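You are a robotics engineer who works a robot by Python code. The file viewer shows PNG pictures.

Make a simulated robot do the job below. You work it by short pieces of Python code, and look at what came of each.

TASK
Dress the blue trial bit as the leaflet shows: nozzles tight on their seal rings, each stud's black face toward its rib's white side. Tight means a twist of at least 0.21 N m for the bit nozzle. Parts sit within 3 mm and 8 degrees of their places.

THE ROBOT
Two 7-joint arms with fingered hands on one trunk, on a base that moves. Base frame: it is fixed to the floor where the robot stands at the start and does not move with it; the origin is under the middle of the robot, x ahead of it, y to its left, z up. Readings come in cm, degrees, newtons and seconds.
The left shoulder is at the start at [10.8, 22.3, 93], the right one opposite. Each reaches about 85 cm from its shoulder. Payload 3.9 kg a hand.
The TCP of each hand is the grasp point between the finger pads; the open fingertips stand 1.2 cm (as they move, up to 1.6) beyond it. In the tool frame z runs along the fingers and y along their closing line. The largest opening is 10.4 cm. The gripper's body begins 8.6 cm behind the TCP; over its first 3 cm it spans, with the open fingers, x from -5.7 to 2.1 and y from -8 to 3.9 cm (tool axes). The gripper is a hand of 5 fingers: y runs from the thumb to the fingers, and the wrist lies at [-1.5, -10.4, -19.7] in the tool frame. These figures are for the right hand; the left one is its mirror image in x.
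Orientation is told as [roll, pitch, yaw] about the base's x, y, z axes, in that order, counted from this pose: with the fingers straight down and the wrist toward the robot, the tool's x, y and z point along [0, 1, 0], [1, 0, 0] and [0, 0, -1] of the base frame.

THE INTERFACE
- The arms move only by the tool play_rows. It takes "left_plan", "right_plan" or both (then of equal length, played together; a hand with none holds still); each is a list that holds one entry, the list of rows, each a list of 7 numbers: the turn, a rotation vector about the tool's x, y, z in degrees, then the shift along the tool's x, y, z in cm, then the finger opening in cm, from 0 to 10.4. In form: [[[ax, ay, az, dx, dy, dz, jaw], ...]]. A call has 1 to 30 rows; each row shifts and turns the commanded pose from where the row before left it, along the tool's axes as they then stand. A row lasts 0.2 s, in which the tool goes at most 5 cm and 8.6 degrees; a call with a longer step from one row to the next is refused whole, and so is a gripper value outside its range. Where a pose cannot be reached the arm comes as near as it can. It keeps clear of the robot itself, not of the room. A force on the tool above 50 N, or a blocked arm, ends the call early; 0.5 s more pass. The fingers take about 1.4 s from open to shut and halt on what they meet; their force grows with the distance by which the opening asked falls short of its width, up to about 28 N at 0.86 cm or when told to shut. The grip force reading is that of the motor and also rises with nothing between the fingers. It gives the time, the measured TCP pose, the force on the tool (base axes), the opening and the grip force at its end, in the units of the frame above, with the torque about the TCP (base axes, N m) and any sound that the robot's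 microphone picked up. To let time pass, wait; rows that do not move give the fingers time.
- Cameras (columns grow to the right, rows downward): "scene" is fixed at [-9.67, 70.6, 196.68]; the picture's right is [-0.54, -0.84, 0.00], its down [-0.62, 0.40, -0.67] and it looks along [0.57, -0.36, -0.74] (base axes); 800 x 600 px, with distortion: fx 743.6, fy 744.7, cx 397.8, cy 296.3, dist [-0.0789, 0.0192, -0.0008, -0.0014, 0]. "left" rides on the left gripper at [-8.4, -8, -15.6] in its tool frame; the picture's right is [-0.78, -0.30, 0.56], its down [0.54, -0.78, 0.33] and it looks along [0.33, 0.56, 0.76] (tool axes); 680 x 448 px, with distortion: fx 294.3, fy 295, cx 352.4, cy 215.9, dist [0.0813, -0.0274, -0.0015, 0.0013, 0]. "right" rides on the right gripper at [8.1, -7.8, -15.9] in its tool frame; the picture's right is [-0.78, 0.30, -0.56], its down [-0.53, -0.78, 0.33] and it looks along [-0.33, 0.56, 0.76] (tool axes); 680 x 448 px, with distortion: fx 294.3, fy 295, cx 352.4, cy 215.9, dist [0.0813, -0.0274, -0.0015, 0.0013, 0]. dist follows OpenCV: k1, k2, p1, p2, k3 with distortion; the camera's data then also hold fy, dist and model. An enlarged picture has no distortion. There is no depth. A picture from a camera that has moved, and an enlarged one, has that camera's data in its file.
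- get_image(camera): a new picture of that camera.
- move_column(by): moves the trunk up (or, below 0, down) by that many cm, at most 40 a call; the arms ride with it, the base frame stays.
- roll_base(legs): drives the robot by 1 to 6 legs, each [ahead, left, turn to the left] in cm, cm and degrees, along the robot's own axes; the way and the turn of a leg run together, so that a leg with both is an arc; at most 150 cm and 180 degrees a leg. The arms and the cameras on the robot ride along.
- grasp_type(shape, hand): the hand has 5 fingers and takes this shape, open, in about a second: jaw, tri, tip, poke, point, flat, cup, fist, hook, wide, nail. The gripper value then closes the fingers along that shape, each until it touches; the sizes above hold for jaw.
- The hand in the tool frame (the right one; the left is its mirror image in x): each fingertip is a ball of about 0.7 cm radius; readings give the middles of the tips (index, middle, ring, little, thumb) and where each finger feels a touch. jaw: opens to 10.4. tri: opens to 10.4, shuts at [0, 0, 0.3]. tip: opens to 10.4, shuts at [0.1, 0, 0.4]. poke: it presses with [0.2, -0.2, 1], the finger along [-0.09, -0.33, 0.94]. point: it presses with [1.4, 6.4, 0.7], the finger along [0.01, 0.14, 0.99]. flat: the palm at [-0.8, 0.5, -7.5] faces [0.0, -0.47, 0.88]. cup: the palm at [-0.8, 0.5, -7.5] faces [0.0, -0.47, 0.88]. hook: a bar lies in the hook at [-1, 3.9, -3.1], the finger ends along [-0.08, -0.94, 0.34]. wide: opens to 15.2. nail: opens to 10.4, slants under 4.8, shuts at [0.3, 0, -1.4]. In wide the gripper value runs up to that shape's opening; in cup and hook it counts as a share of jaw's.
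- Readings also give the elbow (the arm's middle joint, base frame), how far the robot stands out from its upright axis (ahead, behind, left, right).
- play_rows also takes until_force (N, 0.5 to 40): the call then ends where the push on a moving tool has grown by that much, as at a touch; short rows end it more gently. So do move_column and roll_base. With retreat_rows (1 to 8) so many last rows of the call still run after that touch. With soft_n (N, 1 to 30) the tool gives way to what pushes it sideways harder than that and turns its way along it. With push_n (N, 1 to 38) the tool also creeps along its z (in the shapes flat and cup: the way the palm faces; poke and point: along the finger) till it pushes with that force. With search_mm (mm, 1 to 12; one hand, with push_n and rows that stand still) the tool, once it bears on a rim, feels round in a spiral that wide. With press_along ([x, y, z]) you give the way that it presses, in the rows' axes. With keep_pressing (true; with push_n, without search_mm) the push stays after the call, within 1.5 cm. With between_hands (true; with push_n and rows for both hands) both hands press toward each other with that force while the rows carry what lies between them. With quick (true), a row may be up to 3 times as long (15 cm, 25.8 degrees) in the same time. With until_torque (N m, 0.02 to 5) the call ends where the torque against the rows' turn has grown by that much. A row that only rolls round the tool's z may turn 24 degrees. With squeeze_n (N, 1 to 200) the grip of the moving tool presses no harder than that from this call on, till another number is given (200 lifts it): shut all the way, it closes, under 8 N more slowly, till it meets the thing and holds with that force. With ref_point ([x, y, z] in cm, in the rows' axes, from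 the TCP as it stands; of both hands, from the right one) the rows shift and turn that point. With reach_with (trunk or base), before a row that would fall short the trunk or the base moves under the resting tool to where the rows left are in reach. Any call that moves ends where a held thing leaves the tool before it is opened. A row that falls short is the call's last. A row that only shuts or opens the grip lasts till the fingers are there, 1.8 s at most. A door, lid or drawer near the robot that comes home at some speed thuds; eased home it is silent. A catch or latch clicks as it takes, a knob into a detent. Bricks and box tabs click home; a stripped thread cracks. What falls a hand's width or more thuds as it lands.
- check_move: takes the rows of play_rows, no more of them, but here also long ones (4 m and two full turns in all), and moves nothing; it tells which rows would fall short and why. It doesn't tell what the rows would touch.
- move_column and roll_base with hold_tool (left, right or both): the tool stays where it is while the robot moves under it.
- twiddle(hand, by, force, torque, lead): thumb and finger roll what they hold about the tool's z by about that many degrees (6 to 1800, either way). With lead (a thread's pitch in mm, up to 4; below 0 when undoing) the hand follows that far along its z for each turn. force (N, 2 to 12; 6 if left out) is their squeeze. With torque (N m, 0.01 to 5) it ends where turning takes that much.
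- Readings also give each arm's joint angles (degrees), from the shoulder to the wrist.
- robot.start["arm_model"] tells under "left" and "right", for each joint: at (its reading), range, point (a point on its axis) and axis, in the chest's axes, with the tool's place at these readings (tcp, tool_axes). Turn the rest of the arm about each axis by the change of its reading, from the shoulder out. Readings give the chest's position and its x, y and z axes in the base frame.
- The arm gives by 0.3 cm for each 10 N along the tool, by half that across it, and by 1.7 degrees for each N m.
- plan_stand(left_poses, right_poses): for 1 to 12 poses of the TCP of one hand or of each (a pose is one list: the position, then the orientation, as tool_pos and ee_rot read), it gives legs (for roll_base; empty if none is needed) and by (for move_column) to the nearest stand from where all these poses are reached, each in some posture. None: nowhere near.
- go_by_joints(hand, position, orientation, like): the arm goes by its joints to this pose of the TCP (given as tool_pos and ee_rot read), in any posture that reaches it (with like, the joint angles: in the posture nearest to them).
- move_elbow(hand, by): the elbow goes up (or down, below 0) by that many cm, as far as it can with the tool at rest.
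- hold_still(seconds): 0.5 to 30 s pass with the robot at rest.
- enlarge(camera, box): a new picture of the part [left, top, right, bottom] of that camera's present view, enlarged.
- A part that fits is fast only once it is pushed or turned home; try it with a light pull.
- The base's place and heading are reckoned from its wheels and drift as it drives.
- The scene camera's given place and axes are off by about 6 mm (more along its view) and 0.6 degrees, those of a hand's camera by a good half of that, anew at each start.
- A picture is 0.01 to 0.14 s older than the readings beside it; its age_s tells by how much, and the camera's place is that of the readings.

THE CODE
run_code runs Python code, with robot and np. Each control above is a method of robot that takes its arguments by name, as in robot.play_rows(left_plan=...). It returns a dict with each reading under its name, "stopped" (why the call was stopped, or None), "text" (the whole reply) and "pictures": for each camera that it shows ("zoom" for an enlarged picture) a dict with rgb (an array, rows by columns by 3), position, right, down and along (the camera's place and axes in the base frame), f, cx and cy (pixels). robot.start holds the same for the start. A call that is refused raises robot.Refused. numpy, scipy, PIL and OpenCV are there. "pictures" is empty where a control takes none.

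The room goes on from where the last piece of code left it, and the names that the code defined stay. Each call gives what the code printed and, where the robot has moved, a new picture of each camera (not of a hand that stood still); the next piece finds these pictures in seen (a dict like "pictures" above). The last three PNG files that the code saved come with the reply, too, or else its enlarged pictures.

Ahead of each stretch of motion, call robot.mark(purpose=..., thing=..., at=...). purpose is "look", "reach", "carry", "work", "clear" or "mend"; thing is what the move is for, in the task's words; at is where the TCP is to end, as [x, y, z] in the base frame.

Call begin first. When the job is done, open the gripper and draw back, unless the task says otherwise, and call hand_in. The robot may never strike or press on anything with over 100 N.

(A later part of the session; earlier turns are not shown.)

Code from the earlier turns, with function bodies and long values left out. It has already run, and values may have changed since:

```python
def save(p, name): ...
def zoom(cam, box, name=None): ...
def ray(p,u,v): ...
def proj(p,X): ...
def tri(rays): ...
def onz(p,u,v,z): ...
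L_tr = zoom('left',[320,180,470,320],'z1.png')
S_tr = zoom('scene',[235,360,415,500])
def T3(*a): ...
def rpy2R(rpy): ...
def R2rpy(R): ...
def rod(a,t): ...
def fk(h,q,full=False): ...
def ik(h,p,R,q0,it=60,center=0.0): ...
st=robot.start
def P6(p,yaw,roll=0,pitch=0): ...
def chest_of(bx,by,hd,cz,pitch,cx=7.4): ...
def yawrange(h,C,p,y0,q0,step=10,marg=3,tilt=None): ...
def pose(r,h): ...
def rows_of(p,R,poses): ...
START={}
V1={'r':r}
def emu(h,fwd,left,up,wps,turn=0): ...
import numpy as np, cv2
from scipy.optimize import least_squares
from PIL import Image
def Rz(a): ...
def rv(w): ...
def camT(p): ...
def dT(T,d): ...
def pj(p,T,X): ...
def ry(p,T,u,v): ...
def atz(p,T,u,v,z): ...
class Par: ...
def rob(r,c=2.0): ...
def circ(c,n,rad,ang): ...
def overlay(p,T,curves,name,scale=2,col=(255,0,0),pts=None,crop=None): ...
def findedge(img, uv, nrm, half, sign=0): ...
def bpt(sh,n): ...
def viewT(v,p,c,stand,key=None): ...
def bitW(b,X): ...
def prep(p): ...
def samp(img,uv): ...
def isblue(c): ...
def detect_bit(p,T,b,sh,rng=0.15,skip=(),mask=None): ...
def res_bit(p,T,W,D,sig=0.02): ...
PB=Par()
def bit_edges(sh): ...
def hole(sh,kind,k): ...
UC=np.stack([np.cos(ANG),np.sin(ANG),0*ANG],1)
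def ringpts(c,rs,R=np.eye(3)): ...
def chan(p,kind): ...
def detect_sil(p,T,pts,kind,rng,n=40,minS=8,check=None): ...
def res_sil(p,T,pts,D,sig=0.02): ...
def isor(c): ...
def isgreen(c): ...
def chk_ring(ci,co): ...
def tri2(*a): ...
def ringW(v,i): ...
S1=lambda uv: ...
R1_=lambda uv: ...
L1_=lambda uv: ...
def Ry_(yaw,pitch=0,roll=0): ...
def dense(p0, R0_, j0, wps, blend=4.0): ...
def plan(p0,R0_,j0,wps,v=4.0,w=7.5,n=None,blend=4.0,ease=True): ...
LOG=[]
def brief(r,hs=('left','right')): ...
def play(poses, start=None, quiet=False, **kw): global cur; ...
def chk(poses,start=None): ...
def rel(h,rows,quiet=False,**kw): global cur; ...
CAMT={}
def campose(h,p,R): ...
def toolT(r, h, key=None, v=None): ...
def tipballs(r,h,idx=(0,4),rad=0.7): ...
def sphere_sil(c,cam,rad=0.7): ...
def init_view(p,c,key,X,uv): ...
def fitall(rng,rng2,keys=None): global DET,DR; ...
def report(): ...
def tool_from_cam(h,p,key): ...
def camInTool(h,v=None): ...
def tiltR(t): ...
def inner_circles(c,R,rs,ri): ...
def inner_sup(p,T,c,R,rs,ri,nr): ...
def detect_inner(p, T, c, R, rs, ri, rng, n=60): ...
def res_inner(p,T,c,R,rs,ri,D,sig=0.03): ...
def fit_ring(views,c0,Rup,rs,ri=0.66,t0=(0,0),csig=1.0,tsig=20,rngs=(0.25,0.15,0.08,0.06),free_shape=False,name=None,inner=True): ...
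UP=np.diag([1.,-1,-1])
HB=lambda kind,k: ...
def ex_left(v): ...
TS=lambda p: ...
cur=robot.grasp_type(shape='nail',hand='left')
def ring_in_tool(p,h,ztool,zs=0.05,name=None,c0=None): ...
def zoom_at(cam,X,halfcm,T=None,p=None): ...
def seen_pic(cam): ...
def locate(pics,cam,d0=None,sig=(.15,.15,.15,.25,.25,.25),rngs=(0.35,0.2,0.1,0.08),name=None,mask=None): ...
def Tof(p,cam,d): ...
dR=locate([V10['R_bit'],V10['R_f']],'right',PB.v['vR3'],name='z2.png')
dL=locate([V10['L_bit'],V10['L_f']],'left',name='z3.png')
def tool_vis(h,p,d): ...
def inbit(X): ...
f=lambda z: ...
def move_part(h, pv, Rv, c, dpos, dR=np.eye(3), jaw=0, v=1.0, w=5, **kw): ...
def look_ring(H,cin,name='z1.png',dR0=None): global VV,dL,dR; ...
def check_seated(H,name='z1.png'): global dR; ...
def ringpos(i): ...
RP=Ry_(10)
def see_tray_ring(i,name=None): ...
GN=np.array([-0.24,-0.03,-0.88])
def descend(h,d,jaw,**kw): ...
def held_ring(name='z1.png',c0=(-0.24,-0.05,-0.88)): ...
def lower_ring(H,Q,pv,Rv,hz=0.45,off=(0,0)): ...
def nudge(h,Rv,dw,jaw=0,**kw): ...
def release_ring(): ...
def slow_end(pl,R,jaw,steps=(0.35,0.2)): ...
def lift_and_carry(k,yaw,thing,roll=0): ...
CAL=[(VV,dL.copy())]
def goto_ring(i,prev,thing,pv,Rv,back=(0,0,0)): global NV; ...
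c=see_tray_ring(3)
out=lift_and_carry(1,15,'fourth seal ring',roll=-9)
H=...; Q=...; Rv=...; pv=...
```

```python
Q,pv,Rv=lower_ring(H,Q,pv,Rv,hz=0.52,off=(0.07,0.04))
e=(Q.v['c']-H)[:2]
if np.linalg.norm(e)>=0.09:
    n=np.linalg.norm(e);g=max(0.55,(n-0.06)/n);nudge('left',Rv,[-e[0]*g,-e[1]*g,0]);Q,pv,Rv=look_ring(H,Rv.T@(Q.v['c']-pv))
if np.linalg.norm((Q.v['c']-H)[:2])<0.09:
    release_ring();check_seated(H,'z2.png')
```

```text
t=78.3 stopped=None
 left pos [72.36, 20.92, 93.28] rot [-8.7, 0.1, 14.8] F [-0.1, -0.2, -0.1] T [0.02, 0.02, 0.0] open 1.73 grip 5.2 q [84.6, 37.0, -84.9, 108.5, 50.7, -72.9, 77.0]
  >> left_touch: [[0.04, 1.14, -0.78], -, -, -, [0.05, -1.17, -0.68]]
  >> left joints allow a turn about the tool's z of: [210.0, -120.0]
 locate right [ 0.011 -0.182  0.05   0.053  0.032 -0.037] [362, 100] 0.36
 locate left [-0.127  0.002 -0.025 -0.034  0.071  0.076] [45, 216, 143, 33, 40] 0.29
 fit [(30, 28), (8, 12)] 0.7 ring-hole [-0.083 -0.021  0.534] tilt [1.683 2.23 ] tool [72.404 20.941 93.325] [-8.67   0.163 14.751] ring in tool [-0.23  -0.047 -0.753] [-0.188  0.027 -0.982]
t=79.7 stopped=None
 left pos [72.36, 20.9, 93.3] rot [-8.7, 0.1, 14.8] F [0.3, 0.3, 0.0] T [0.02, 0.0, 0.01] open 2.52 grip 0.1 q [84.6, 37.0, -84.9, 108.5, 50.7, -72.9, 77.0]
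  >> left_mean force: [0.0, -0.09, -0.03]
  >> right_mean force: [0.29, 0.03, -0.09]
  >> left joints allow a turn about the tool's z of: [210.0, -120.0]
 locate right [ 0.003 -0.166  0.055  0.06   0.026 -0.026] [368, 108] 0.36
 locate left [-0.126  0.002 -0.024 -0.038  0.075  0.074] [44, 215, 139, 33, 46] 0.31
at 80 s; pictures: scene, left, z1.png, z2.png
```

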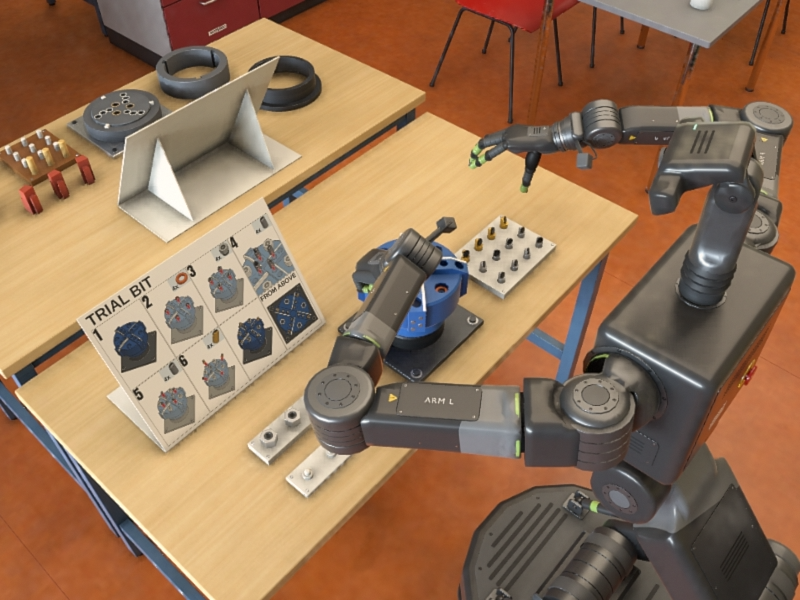

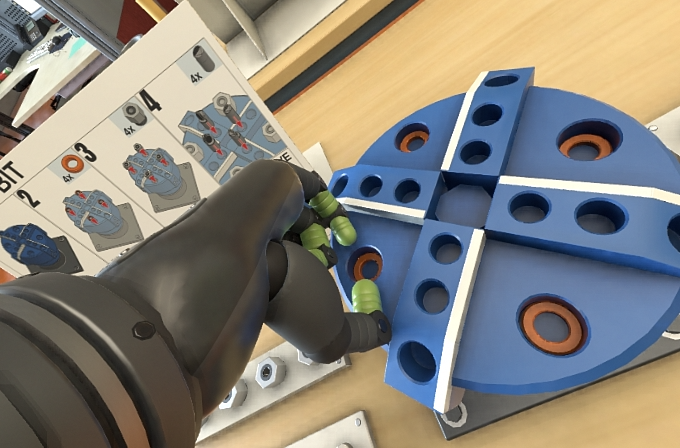

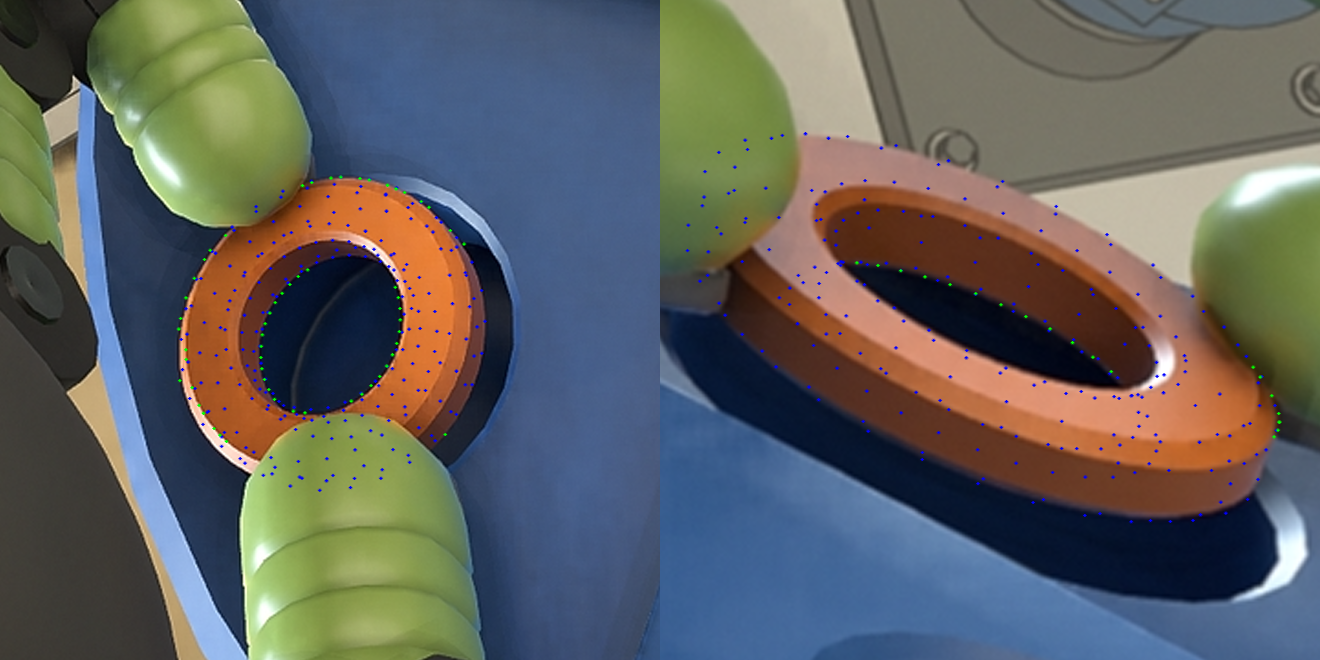

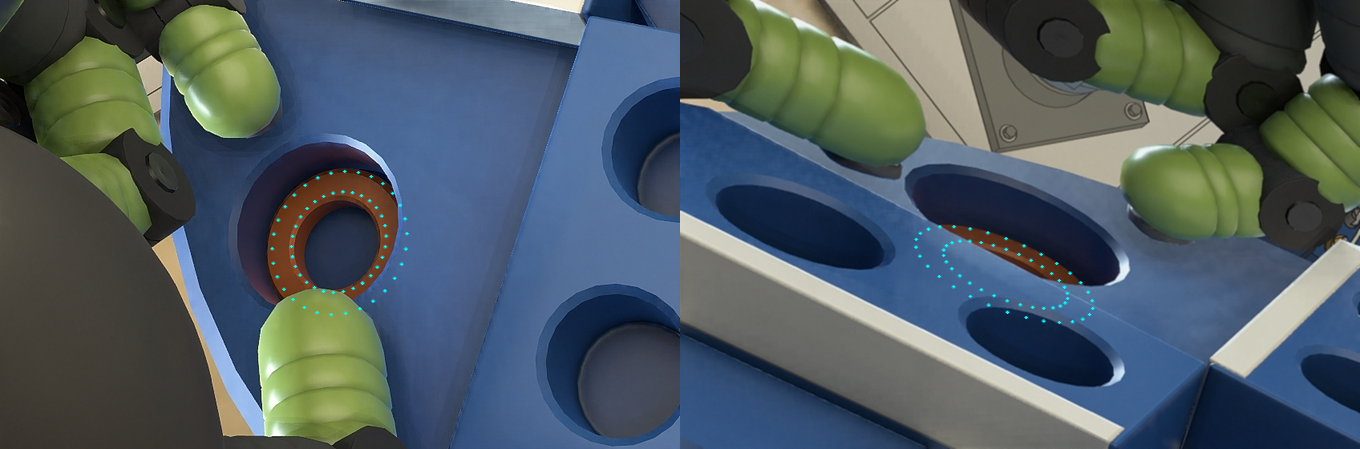

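```python
lib7 = r'''
NZ=dict(af=2.72,h=1.72,rd=0.83)
def hexv(af,ang):
    a=np.radians(ang+30+60*np.arange(6));return np.stack([np.cos(a),np.sin(a),0*a],1)*af/np.sqrt(3)
def noz_curves(c,R,ang,af,h,rd):
    # c: centre of the top face; returns points, tangents, kind (0 dark ring, 1 top edges, 2 upright edges, 3 lower edges), face number
    V=hexv(af,ang);P=[UC[::2]*rd];Tn=[np.roll(UC[::2],-1,0)-np.roll(UC[::2],1,0)];K=[0]*45;F=[-1]*45;s=np.linspace(.15,.85,6);Z=np.array([0,0,1.])
    for i in range(6):
        a,b=V[i-1],V[i]
        P+=[a+np.outer(s,b-a),b-np.outer(s,Z*h),a+np.outer(s,b-a)-Z*h];Tn+=[np.tile(b-a,(6,1)),np.tile(Z,(6,1)),np.tile(b-a,(6,1))];K+=[1]*6+[2]*6+[3]*6;F+=[i]*18
    return np.concatenate(P)@R.T+c,np.concatenate(Tn)@R.T,np.array(K),np.array(F)
def noz_vis(T,c,R,ang,K,F):
    a=np.radians(ang+60*np.arange(6));N=np.stack([np.cos(a),np.sin(a),0*a],1)@R.T;v=T[1]-c;v/=np.linalg.norm(v);fv=(N@v)>0.08
    return (K<=1)|((K==3)&fv[F])|((K==2)&(fv[F]|fv[(F+1)%6]))
def detect_gen(p,T,P,Tn,use,rng,minS=5,dark=None,nogreen=True):
    prep(p);uv,z=pj(p,T,P);t=pj(p,T,P+0.01*Tn/np.linalg.norm(Tn,axis=1)[:,None])[0]-uv;t/=np.linalg.norm(t,axis=1)[:,None]+1e-12;nr=np.stack([-t[:,1],t[:,0]],1)
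    ppc=p['f']/np.median(z);o,s,ok=findedge(p['_c'],uv,nr,max(2,rng*ppc),0);e=uv+o[:,None]*nr;a=samp(p['_c'],e-0.07*ppc*nr);b=samp(p['_c'],e+0.07*ppc*nr)
    ok&=use&(s>minS)
    if nogreen: ok&=~isgreen(a)&~isgreen(b)
    idx=np.where(ok)[0];return dict(idx=idx,uv=e[idx],nr=nr[idx],s=s[idx])
def crop_overlay(p,T,c,half,curves,pts=None,size=560,col=(255,0,0)):
    u=pj(p,T,c)[0][0];s=p['f']/((c-T[1])@T[0][:,2])*half;sc=size/2/s
    M=np.array([[sc,0,size/2-sc*u[0]],[0,sc,size/2-sc*u[1]]]);q=dict(rgb=cv2.warpAffine(np.asarray(p['rgb']).astype(np.uint8),M,(size,size),flags=cv2.INTER_CUBIC),f=p['f']*sc,cx=p['cx']*sc+M[0,2],cy=p['cy']*sc+M[1,2])
    pts=[x*sc+M[:,2] for x in pts] if pts is not None and len(pts) else None
    return overlay(q,T,curves,None,scale=1,col=col,pts=pts)
def best_hex(views,c,R):
    best=[]
    for ang in np.arange(0,60,2.):
        P,Tn,K,F=noz_curves(c,R,ang,NZ['af'],NZ['h'],NZ['rd']);sc=0
        for p,T in views:
            D=detect_gen(p,T,P,Tn,noz_vis(T,c,R,ang,K,F)&(K>0),0.03,0);sc+=np.minimum(D['s'],15).sum()
        best.append((sc,ang))
    return max(best)[1]
def fit_noz(views,c0,Rup,ang0=None,csig=1.,tsig=0.2,t0=(0,0),rngs=(0.2,0.12,0.07,0.05),name=None,free=False):
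    Q=Par();Q.add('c',c0,csig);Q.add('t',t0,tsig);Q.add('a',[0 if ang0 is None else ang0],30);Q.add('s',[NZ['af'],NZ['h'],NZ['rd']],0.1 if free else 1e-3)
    def cur_(v): return noz_curves(v['c'],Rup@tiltR(v['t']),v['a'][0],*v['s'])
    for it,rng in enumerate((rngs[0]*1.3,rngs[0])+tuple(rngs)):
        R=Rup@tiltR(Q.v['t'])
        if it==2 and ang0 is None: a=best_hex(views,Q.v['c'],R);Q.add('a',[a],30)
        P,Tn,K,F=cur_(Q.v);Ds=[]
        for p,T in views:
            use=noz_vis(T,Q.v['c'],R,Q.v['a'][0],K,F)
            if it<2: use=K==0
            Ds.append(detect_gen(p,T,P,Tn,use,min(rng,0.2) if it>=2 else rng))
        def f(v):
            W=cur_(v)[0];return np.concatenate([res_bit(p,T,W,D,0.03) for (p,T),D in zip(views,Ds)])
        o=Q.solve(f,max_nfev=20)
    Q.R=Rup@tiltR(Q.v['t']);Q.n=[len(D['idx']) for D in Ds];Q.rms=np.std(o.fun)
    P,Tn,K,F=cur_(Q.v)
    Q.ims=[crop_overlay(p,T,Q.v['c']-Q.R[:,2]*0.9,3.2,[P[noz_vis(T,Q.v['c'],Q.R,Q.v['a'][0],K,F)]],D['uv']) for (p,T),D in zip(views,Ds)]
    if name: Image.fromarray(np.hstack(Q.ims)).save(name)
    return Q
'''
open('vlib7.py','w').write(lib7);exec(lib7)
NVW=[(START['S_r1'],TS(START['S_r1'])),(START['S_r2'],TS(START['S_r2'])),(V1['L_n'],viewT(PB.v,V1['L_n'],'left',1,'vL2')),(START['L_r1'],viewT(PB.v,START['L_r1'],'left',0,'vL0')),(START['R_r'],viewT(PB.v,START['R_r'],'right',0,'vR0')),(L_tr,viewT(PB.v,L_tr,'left',0,'vL0'))]
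NOZ=[];rows=[]
for i,(s,l) in enumerate([((454,66),(337,68)),((359,148),(273,138)),((262,233),(213,205)),((160,323),(154,269))]):
    X=tri2((S_tr,'scene',0,None,s),(L_tr,'left',0,'vL0',l))[0]
    vs=[NVW[0 if i<2 else 1],NVW[2]]+([NVW[4]] if i==0 else [NVW[5]])
    Q=fit_noz(vs,X,np.eye(3),free=True);NOZ.append(Q);print(X,Q.v['c'],Q.v['a'],Q.v['s'],Q.n,round(Q.rms,2));rows.append(np.hstack([cv2.resize(m,(400,400),interpolation=cv2.INTER_AREA) for m in Q.ims]))
Image.fromarray(np.vstack(rows)).save('z1.png')
```

```text
[69.382 34.291 79.715] [69.406 34.31  79.633] [37.66] [2.783 1.8   0.861] [109, 101, 116] 0.65
[67.625 40.075 79.727] [67.65  40.045 79.648] [20.39] [2.794 1.847 0.86 ] [107, 108, 116] 0.76
[65.891 45.743 79.662] [65.899 45.782 79.646] [4.154] [2.817 1.821 0.86 ] [110, 112, 104] 0.68
[64.204 51.458 79.564] [64.147 51.516 79.644] [46.871] [2.802 1.865 0.861] [110, 113, 96] 0.72
at 80 s; pictures: z1.png
```

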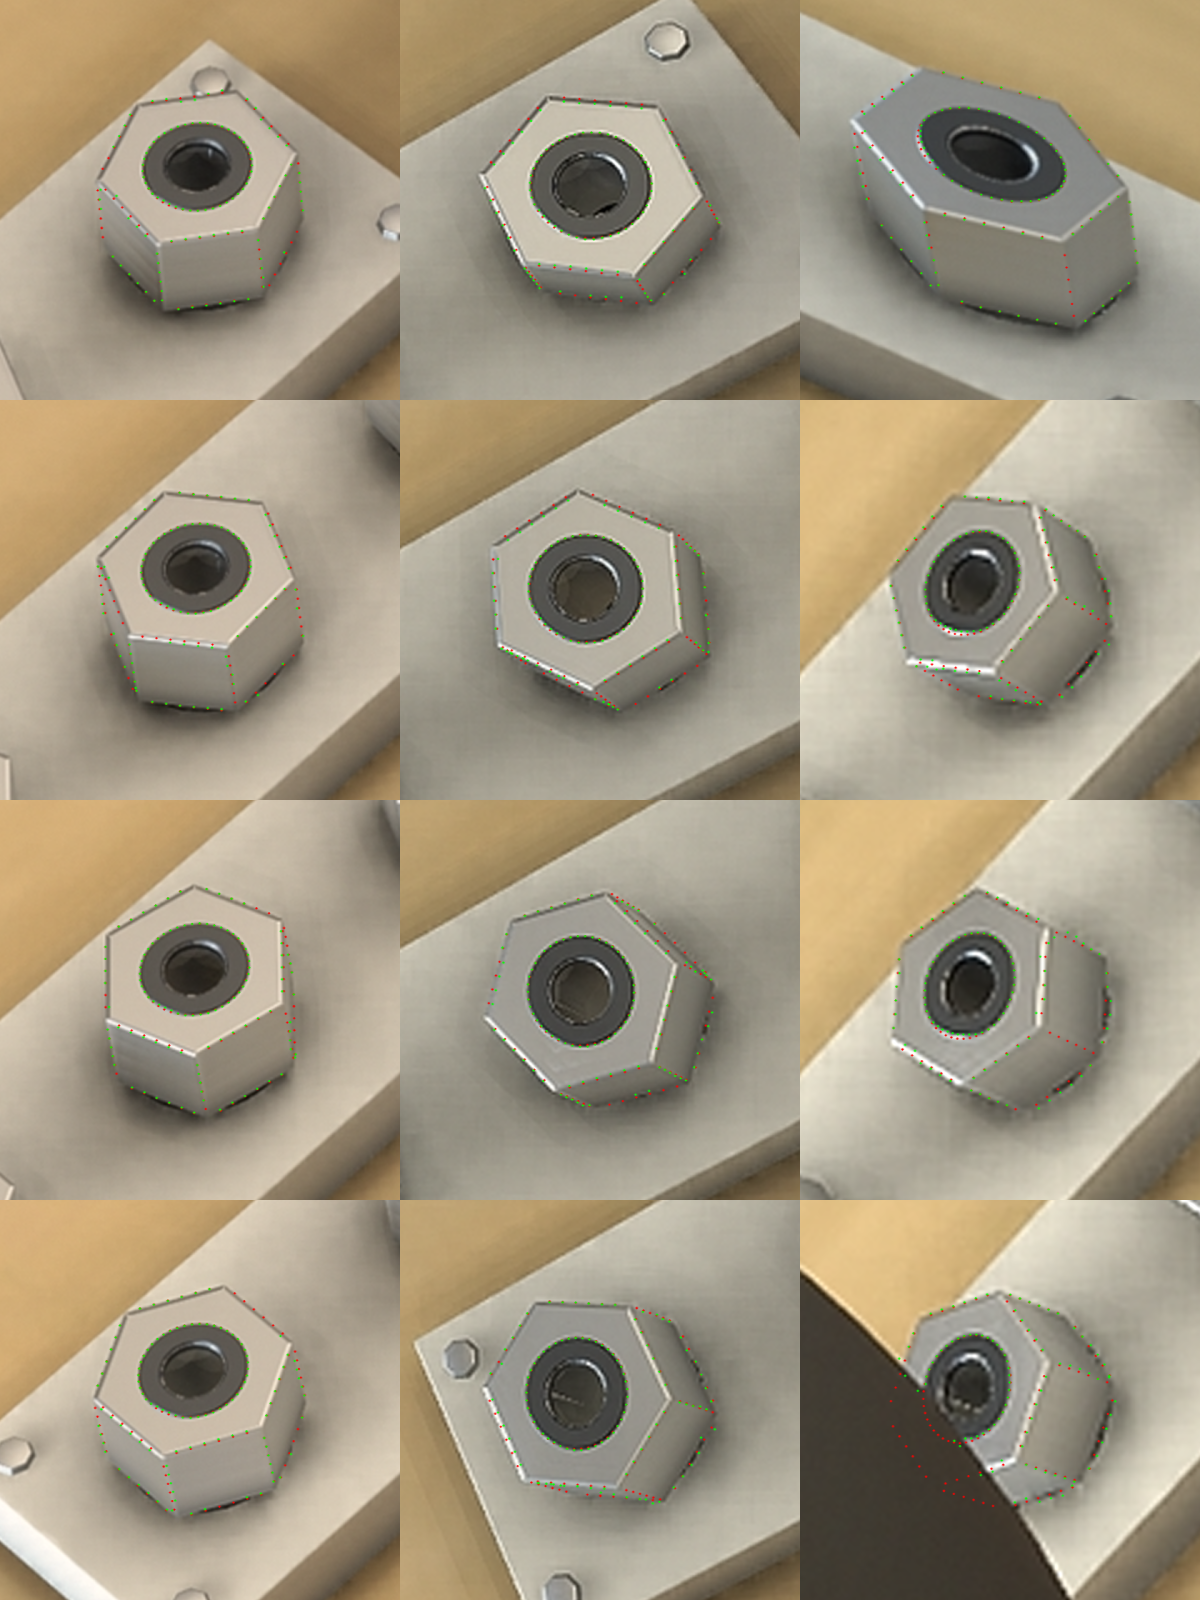

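```python
NZ.update(af=2.8,h=1.8,rd=0.86)
NP=[Q.v['c'].copy() for Q in NOZ];NY=[-22.3,20.4,4.2,-13.1]
GZ=np.array([0.0,-0.05,-0.35])
robot.mark(purpose='clear',thing='fourth seal ring',at=[68,28,99])
pl=plan(pv,Rv,2.65,[(pv+[0,0,5],Rv,2.65,3),(np.array([68,29,99]),Ry_(-5),4.5)],v=3.5)
play({'left':pl},start={'left':(pv,Rv)},quiet=True);pe,Re=pl[-1][:2]
RZ_=Ry_(NY[0]);tg=NP[0]-RZ_@GZ
robot.mark(purpose='reach',thing='first nozzle',at=[float(x) for x in tg])
cur=robot.grasp_type(shape='tip',hand='left')
pl=slow_end(plan(pe,Re,10.4,[(tg+[0,0,8],RZ_,5.0),(tg+[0,0,2.8],RZ_,4.2)],v=3.5),RZ_,4.2)
print(chk({'left':pl},start={'left':(pe,Re)}));play({'left':pl},start={'left':(pe,Re)});print(pl[-1][0],cur['left_fingertips'])
def exp_in_tool(h,X,p):
    pt,Rt=pose(cur,h);Rc,tc=camT(p);R2=Rc@CAMT[h][0].T;p2=tc-R2@CAMT[h][1];return (Rt.T@(X-pt)+R2.T@(X-p2))/2,R2
def see_noz(i,name='z1.png'):
    p=zoom('left',[305,200,445,330]);c0,R2=exp_in_tool('left',NP[i],p)
    Q=fit_noz([(p,camInTool('left'))],c0,R2.T,NOZ[i].v['a'][0],csig=[1,1,0.01],name=name)
    print(' nozzle top in tool: expected',c0,'seen',Q.v['c'],'angle',Q.v['a'],Q.n,round(Q.rms,2));return Q.v['c']
c=see_noz(0)
```

```text
every row is in reach
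t=85.5 stopped=None
 left pos [69.35, 34.27, 81.49] rot [-0.4, 0.3, -22.0] F [-0.8, -0.3, -0.1] T [0.0, -0.01, -0.03] open 4.07 grip 0.0 q [73.0, 53.3, -88.2, 94.4, 73.5, -40.1, 6.1]
  >> left joints allow a turn about the tool's z of: [150.0, -170.0]
[69.452 34.291 81.533] [[0.05, 2.76, 0.4], [0.88, -0.36, -4.75], [2.49, -0.73, -5.53], [3.61, -0.73, -6.17], [0.03, -2.85, 0.31]]
 nozzle top in tool: expected [ 0.056 -0.005  1.911] seen [ 0.073 -0.021  1.912] angle [37.57] [112] 0.51
at 85 s; pictures: scene, left, z1.png
```

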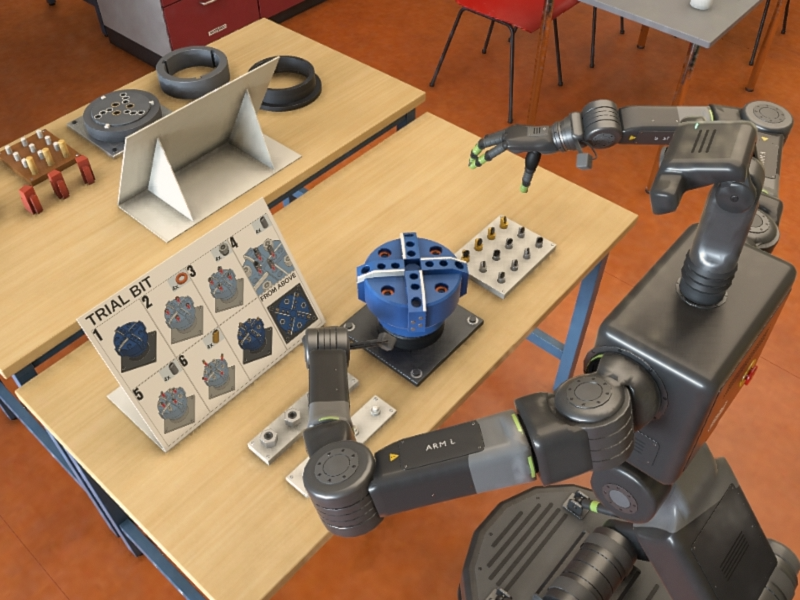

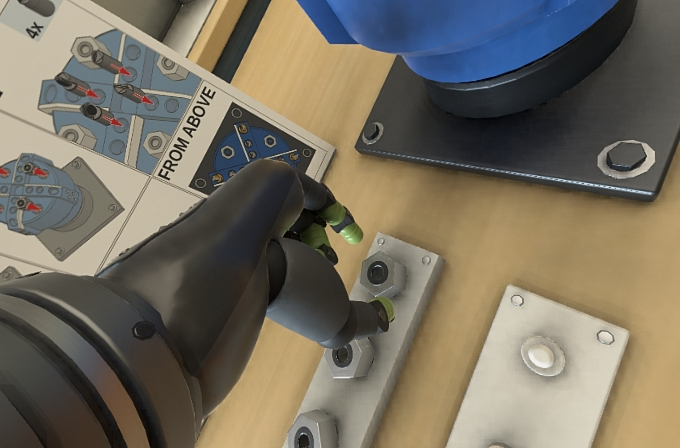

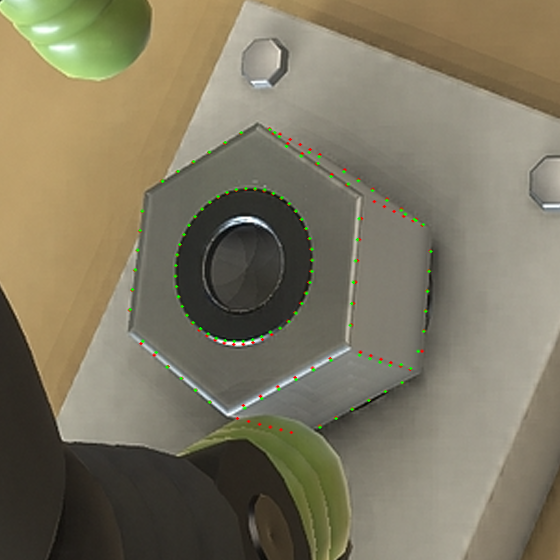

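```python
d=c-GZ;d[:2]*=0.6;descend('left',d,4.2);c=see_noz(0,None)
if np.abs(c-GZ).max()<0.25:
    r=rel('left',[[0,0,0,0,0,0,0]],squeeze_n=10);print(r['left_fingertips'])
def held_noz(c0,name='z1.png'):
    p=zoom('left',[305,200,445,330]);Q=fit_noz([(p,camInTool('left'))],c0,UP,30.,csig=[1,1,0.03],tsig=10,name=name,rngs=(0.15,0.1,0.07,0.05))
    print(' held',Q.v['c'],'tilt',Q.v['t'],'angle',Q.v['a'],Q.n,round(Q.rms,2));return Q
Q=held_noz(c)
```

```text
t=86.4 stopped=None
 left pos [69.52, 34.16, 79.25] rot [-0.4, 0.3, -22.0] F [-0.2, 0.5, 0.3] T [0.01, 0.01, -0.03] open 4.07 grip 0.1 q [70.6, 52.3, -88.6, 92.5, 72.2, -37.7, 5.7]
  >> left joints allow a turn about the tool's z of: [150.0, -180.0]
 nozzle top in tool: expected [ 0.022 -0.124 -0.349] seen [ 0.07   0.007 -0.351] angle [38.069] [113] 0.42
t=88.0 stopped=None
 left pos [69.52, 34.12, 79.24] rot [-0.4, 0.2, -22.0] F [0.9, -0.8, -0.3] T [-0.01, 0.01, 0.02] open 2.2 grip 9.9 q [70.5, 52.3, -88.6, 92.5, 72.2, -37.6, 5.7]
  >> left_mean force: [0.08, -0.07, -0.09]
  >> left_touch: [[-0.04, 1.32, 0.51], -, -, -, [0.02, -1.46, 0.2]]
  >> right_mean force: [0.11, -0.1, 0.13]
  >> left joints allow a turn about the tool's z of: [150.0, -180.0]
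[[-0.01, 1.71, 0.43], [0.92, -0.3, -5.21], [2.49, -0.73, -6.03], [3.54, -0.82, -6.63], [-0.05, -2.01, 0.28]]
 held [ 0.128 -0.039 -0.357] tilt [ 1.558 -0.142] angle [29.573] [92] 0.44
at 88 s; pictures: scene, left, z1.png
```

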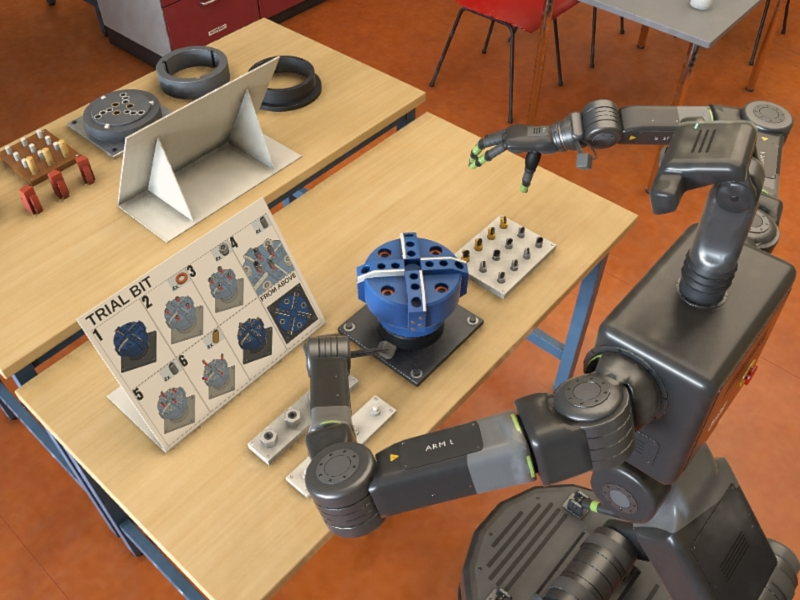

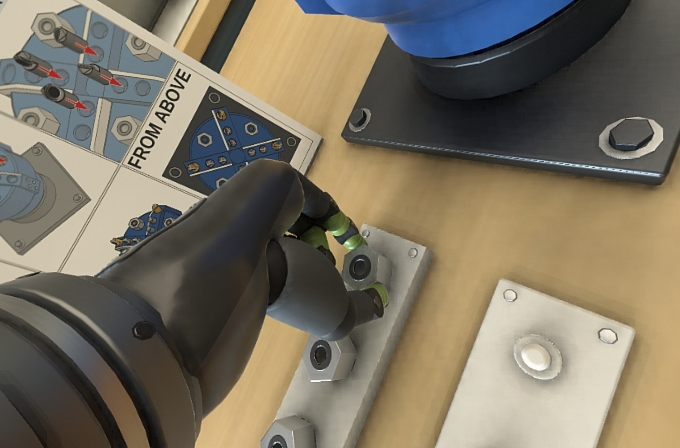

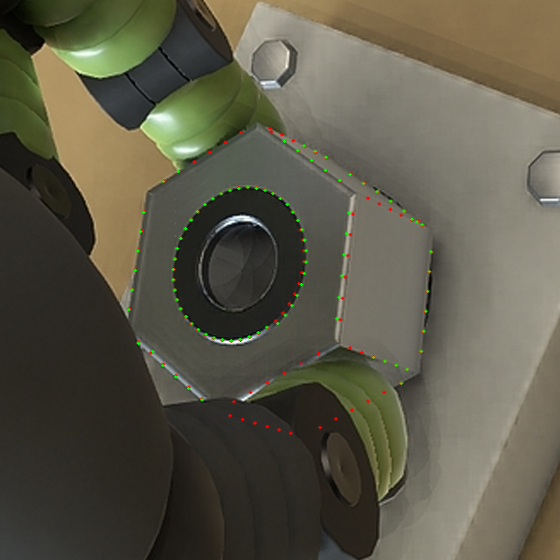

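```python
def lift_noz(k,yaw,thing,hover=3.9):
    H=HB('n',k);robot.mark(purpose='carry',thing=thing,at=[float(x) for x in H+[0,0,2]])
    r=rel('left',[[0,0,0,0,0,-d,0] for d in (0.4,0.9,1.1,0.8)])
    if r['stopped'] or r['left_opening']<1.8: print('LOST');return None
    Q=held_noz(GZ,'z3.png');cin=Q.v['c']
    if np.abs(Q.v['t']).max()>8: print('odd hold');return None
    p0,R0c=pose(cur,'left');y0=R2rpy(R0c)[2];RN=Ry_(yaw);tg=H+[0,0,hover+0.55]-RN@cin
    mid=np.array([p0[0],p0[1]-1,101.5]);Rm=Ry_(y0+0.15*(yaw-y0))
    pl=slow_end(plan(p0,R0c,0,[(mid,Rm,0,7),(tg+[0,0,3.2],RN,0,3),(tg,RN,0)],v=3.8),RN,0)
    c_=chk({'left':pl});print(len(pl),c_)
    if not c_.startswith('every'): return None
    r=play({'left':pl});return H,cin
def grab_views(H,hz=2.0,half=3.6):
    global dR,dL,VV
    VV={'r':cur,'L_f':zoom('left',[305,200,445,330]),'R_f':zoom_at('right',H+[0,0,hz],half),'R_bit':zoom('right',[0,35,245,235])}
    pL=seen_pic('left');W=bitW(PB.v['bit'],bit_edges(PB.v['sh'])[0]);uv=proj(pL,W);VV['L_bits']=[]
    for b in ([215,290,450,447],[300,60,540,220],[390,190,640,360],[420,300,650,447]):
        if ((uv[:,0]>b[0])&(uv[:,0]<b[2])&(uv[:,1]>b[1])&(uv[:,1]<b[3])).sum()>40: VV['L_bits'].append(zoom('left',b))
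    dR=locate([VV['R_bit'],VV['R_f']],'right',dR);dL=locate(VV['L_bits']+[VV['L_f']],'left')
    return tool_vis('left',VV['L_f'],dL)
def look_noz(H,cin,ang=None,name='z1.png',c0=None,csig=1.0,useR=True):
    pv,Rv=grab_views(H);c0=pv+Rv@cin if c0 is None else c0
    vs=[(VV['L_f'],Tof(VV['L_f'],'left',dL))]+([(VV['R_f'],Tof(VV['R_f'],'right',dR))] if useR else [])
    Q=fit_noz(vs,c0,np.eye(3),ang,tsig=5,name=name,csig=csig)
    print(' fit',Q.n,round(Q.rms,2),'top-hole',Q.v['c']-H,'tilt',Q.v['t'],'angle',Q.v['a'],'shank end-hole',Q.v['c']-Q.R[:,2]*3.0-H,'in tool',Rv.T@(Q.v['c']-pv))
    return Q,pv,Rv
out=lift_noz(3,17,'first nozzle')
if out: H,cin=out;Q,pv,Rv=look_noz(H,cin,17.);save(VV['R_f'],'z2.png')
```

```text
t=89.2 stopped=None
 left pos [69.46, 34.24, 82.5] rot [-0.4, 0.3, -22.0] F [-0.6, 0.6, -0.6] T [-0.02, -0.01, 0.03] open 2.2 grip 10.1 q [73.2, 53.7, -86.9, 95.1, 74.0, -41.5, 5.9]
  >> left_touch: [[0.01, 1.35, 0.4], -, -, -, [0.01, -1.43, 0.3]]
  >> left joints allow a turn about the tool's z of: [150.0, -170.0]
 held [ 0.138 -0.031 -0.346] tilt [1.857 0.311] angle [29.857] [97] 0.49
16 every row is in reach
t=92.9 stopped=None
 left pos [76.66, 6.87, 97.07] rot [0.0, -0.2, 16.8] F [-0.2, 0.2, -0.5] T [0.0, 0.02, -0.01] open 2.19 grip 10.0 q [94.2, 7.2, -89.4, 89.9, 54.2, -86.3, 84.1]
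  >> left_touch: [[0.01, 1.35, 0.44], -, -, -, [0.06, -1.31, 0.3]]
  >> left joints allow a turn about the tool's z of: [140.0, -80.0]
 locate right [-0.254 -0.104  0.053 -0.034  0.058 -0.047] [270, 82] 0.37
 locate left [-0.04  -0.023 -0.031  0.036 -0.019  0.041] [155, 15, 25] 0.27
 fit [84, 88] 0.4 top-hole [-0.203 -0.014  3.884] tilt [-0.581  1.067] angle [16.616] shank end-hole [-0.259 -0.044  0.885] in tool [ 0.109 -0.051 -0.386]
at 93 s; pictures: scene, left, z3.png, z1.png, z2.png
```

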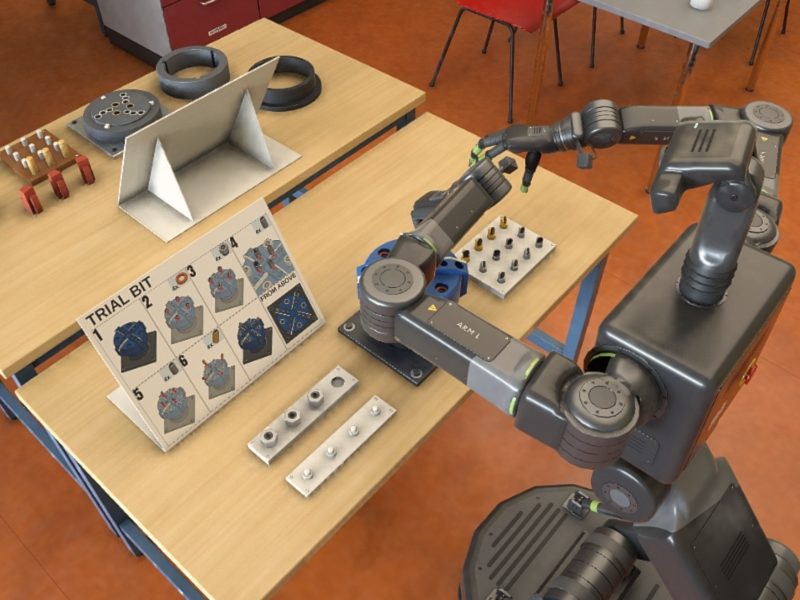

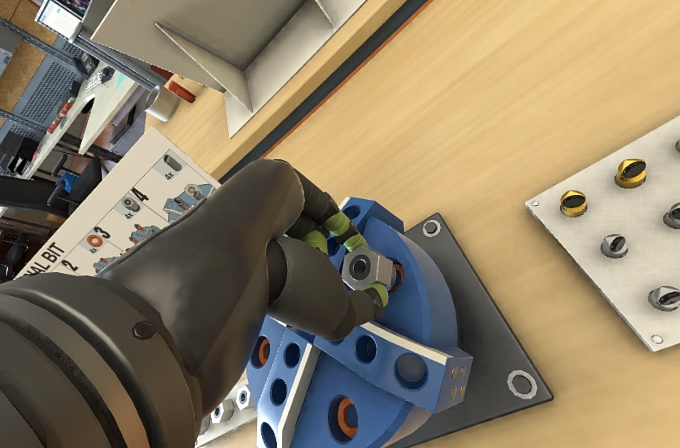

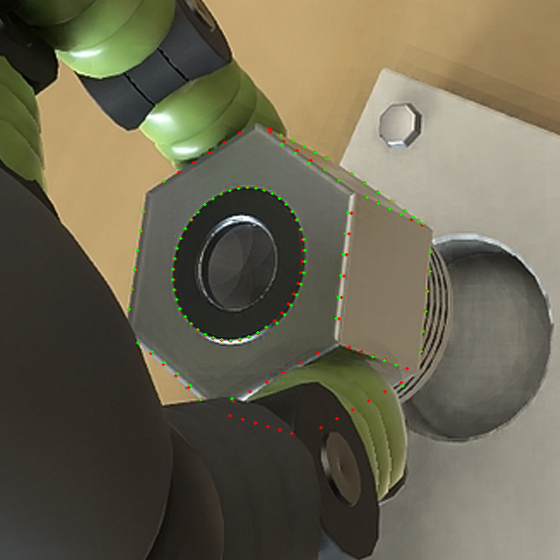

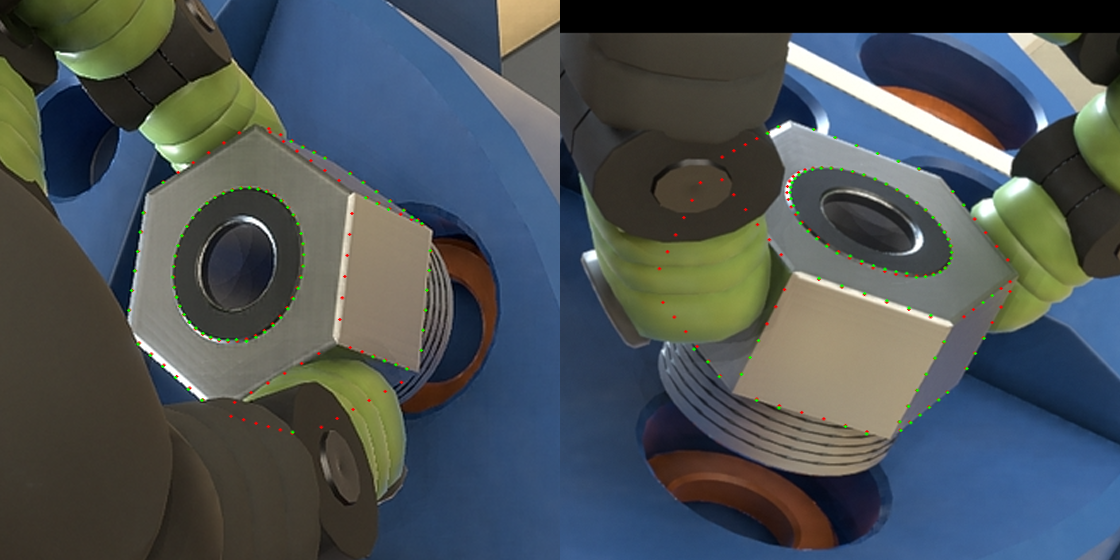

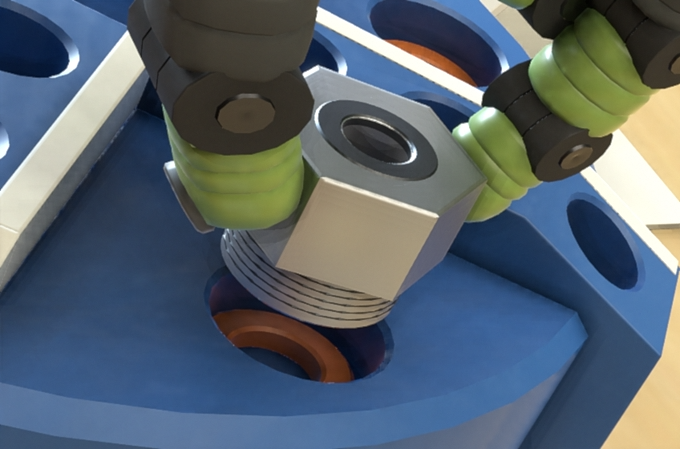

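```python
TRf=Tof(VV['R_f'],'right',dR);p=VV['R_f'];edge=np.array([(221,250),(232,274),(262,303),(300,320),(345,328),(378,322),(390,311)],float)
def f(x):
    C=(UC*x[0]+[0,0,-x[1]])@Q.R.T+Q.v['c'];uv=pj(p,TRf,C)[0].astype(np.float32)
    return [cv2.pointPolygonTest(uv,(float(a),float(b)),True) for a,b in edge]
o=least_squares(f,[1.2,2.9],diff_step=1e-2);print('shank radius, depth of last crest',o.x,o.fun)
LN=o.x[1]+0.1
e=Q.v['c']-Q.R[:,2]*LN-H;print(e)
d=Rv.T@(np.array([-0.85*e[0],-0.6*e[1],0.25-e[2]]));descend('left',d,0)
Q,pv,Rv=look_noz(H,Rv.T@(Q.v['c']-pv),17.);print(Q.v['c']-Q.R[:,2]*LN-H)
```

```text
shank radius, depth of last crest [1.246 2.809] [ 1.297  0.818 -1.269 -0.168  0.236 -0.556 -0.702]
[-0.258 -0.043  0.976]
t=94.0 stopped=None
 left pos [76.77, 6.9, 96.29] rot [0.0, -0.2, 16.8] F [0.6, 0.2, -1.4] T [0.0, -0.05, -0.01] open 2.19 grip 10.5 q [93.4, 7.1, -89.8, 89.4, 53.5, -85.7, 84.1]
  >> left_touch: [[0.02, 1.46, 0.38], -, -, -, [-0.03, -1.43, 0.32]]
  >> left joints allow a turn about the tool's z of: [140.0, -80.0]
 locate right [-0.248 -0.117  0.053 -0.045  0.054 -0.066] [280, 83] 0.4
 locate left [-0.043 -0.068 -0.022 -0.022  0.057 -0.008] [152, 14, 19] 0.19
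 fit [84, 92] 0.38 top-hole [-0.007 -0.034  3.19 ] tilt [-0.656  1.266] angle [16.59] shank end-hole [-0.074 -0.068  0.191] in tool [ 0.104 -0.056 -0.397]
[-0.072 -0.067  0.282]
at 94 s; pictures: scene, left, z1.png
```

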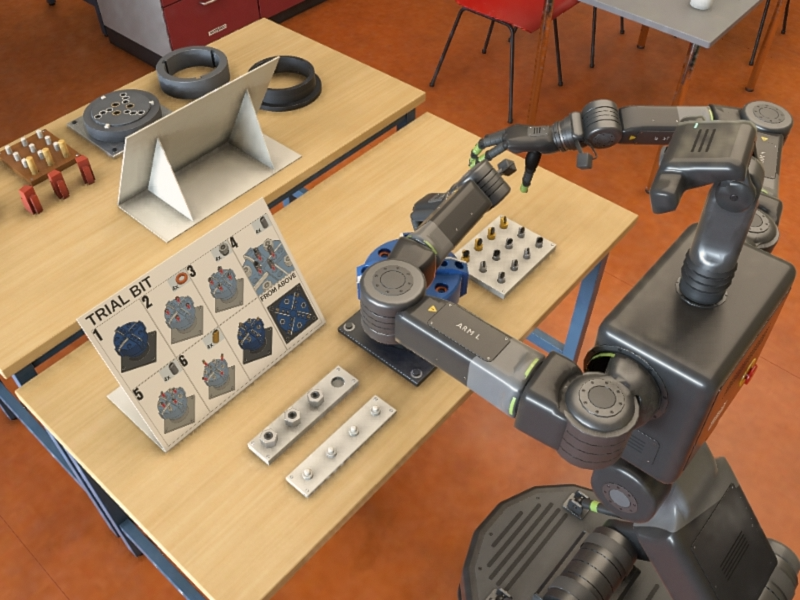

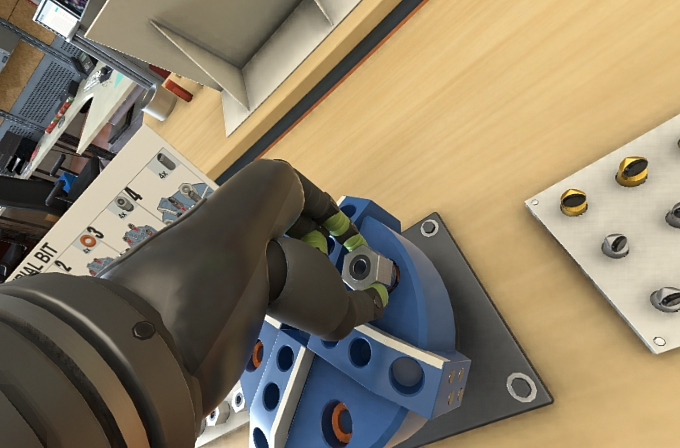

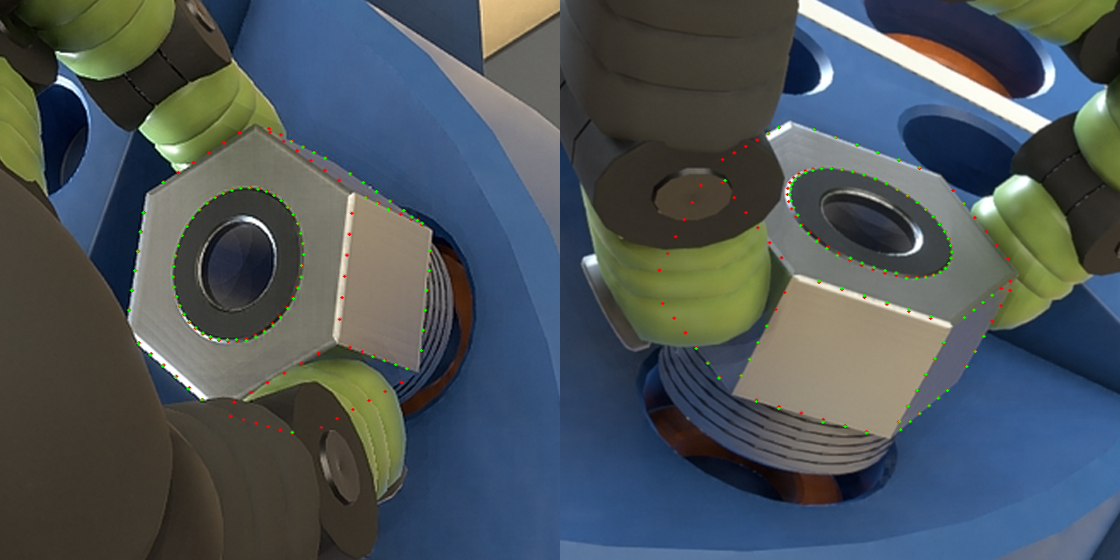

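```python
d=Rv.T@np.array([0.04,0.04,0])
r=rel('left',[[0,0,0,d[0],d[1],0.15,0]]+[[0,0,0,0,0,0.15,0]]*9,until_force=3)
Q,pv,Rv=look_noz(H,Rv.T@(Q.v['c']-pv),17.);print(Q.v['c']-Q.R[:,2]*LN-H)
```

```text
t=96.0 stopped=stopped in row 8 (left hand): the force on the tool changed by as much as was asked; the commanded pose now lies on the row's line, as far along as the tool got
 left pos [76.82, 6.88, 95.63] rot [0.0, -0.2, 16.8] F [-1.8, 1.5, 0.9] T [-0.01, -0.01, -0.03] open 2.15 grip 10.7 q [92.6, 7.0, -90.2, 89.1, 52.7, -85.2, 84.2]
  >> left_touch: [[-0.04, 1.32, 0.39], -, -, -, [0.0, -1.48, 0.35]]
  >> left joints allow a turn about the tool's z of: [140.0, -80.0]
  >> stopped in row 8 (left hand): the force on the tool changed by as much as was asked; the commanded pose now lies on the row's line, as far along as the tool got
 locate right [-0.251 -0.112  0.055 -0.041  0.061 -0.061] [280, 85] 0.4
 locate left [ 0.008  0.059  0.037 -0.033  0.106 -0.065] [153, 13, 18] 0.28
 fit [87, 99] 0.37 top-hole [ 0.016 -0.006  2.451] tilt [-0.246  0.297] angle [16.538] shank end-hole [ 0.001 -0.019 -0.549] in tool [ 0.124 -0.099 -0.406]
[ 0.001 -0.018 -0.458]
at 96 s; pictures: scene, left, z1.png
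```

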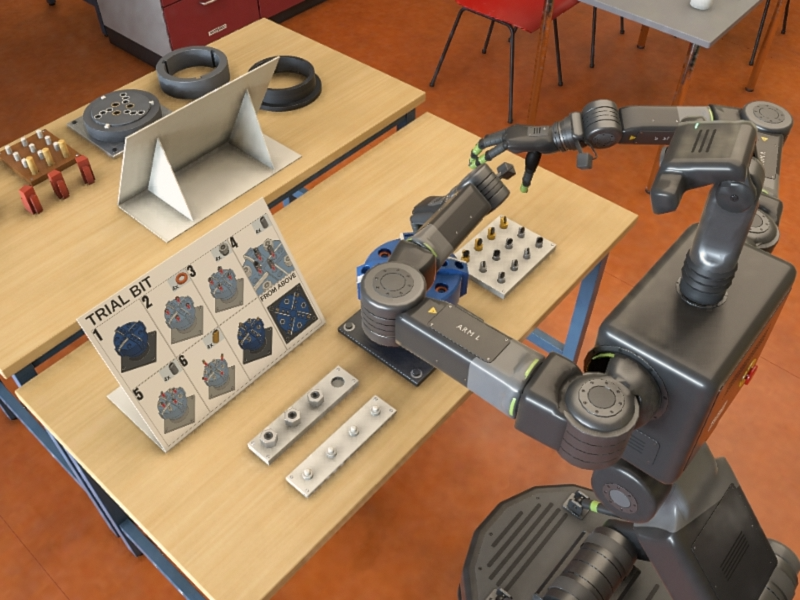

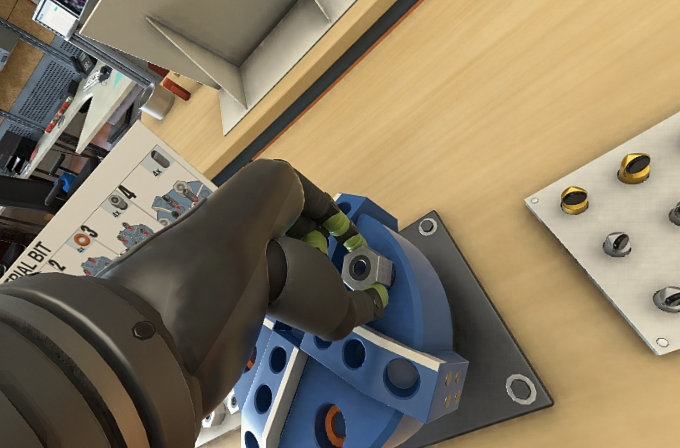

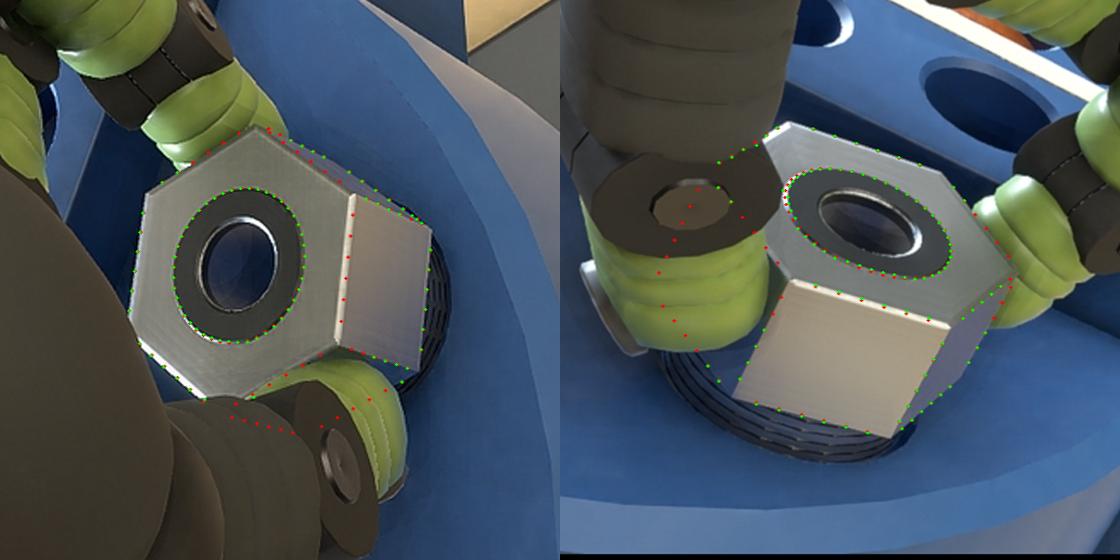

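```python
robot.mark(purpose='work',thing='first nozzle',at=[float(x) for x in H+[0,0,1.6]])
def twid(by,**kw):
    global cur
    cur=robot.twiddle(hand='left',by=by,**kw);LOG.append(cur['text']);brief(cur,('left',));print([k for k in cur if k not in st],cur['left_fingertips'][0],cur['left_fingertips'][4]);return cur
r=twid(360,force=6,torque=0.28,lead=2)
Q,pv,Rv=look_noz(H,None,None,c0=H+[0,0,2.3])
```

```text
t=120.4 stopped=None
 left pos [76.95, 6.92, 95.33] rot [0.0, -0.2, 16.8] F [0.4, -0.5, -0.2] T [-0.03, -0.01, -0.02] open 3.18 grip 0.0 q [92.4, 6.9, -90.3, 89.1, 52.5, -85.0, 84.3]
  >> fingers rolled: 360.0
  >> strokes: 12
['fingers rolled', 'strokes'] [-0.1, 2.21, 0.44] [0.12, -2.48, 0.31]
 locate right [-0.248 -0.106  0.061 -0.043  0.044 -0.05 ] [274, 72] 0.42
 locate left [ 0.056  0.042  0.019 -0.037  0.07  -0.03 ] [143, 8, 11] 0.3
 fit [105, 104] 0.47 top-hole [0.012 0.006 2.239] tilt [-0.527 -0.056] angle [1.283] shank end-hole [ 0.015 -0.022 -0.761] in tool [ 0.165 -0.137 -0.402]
at 120 s; pictures: scene, left, z1.png
```

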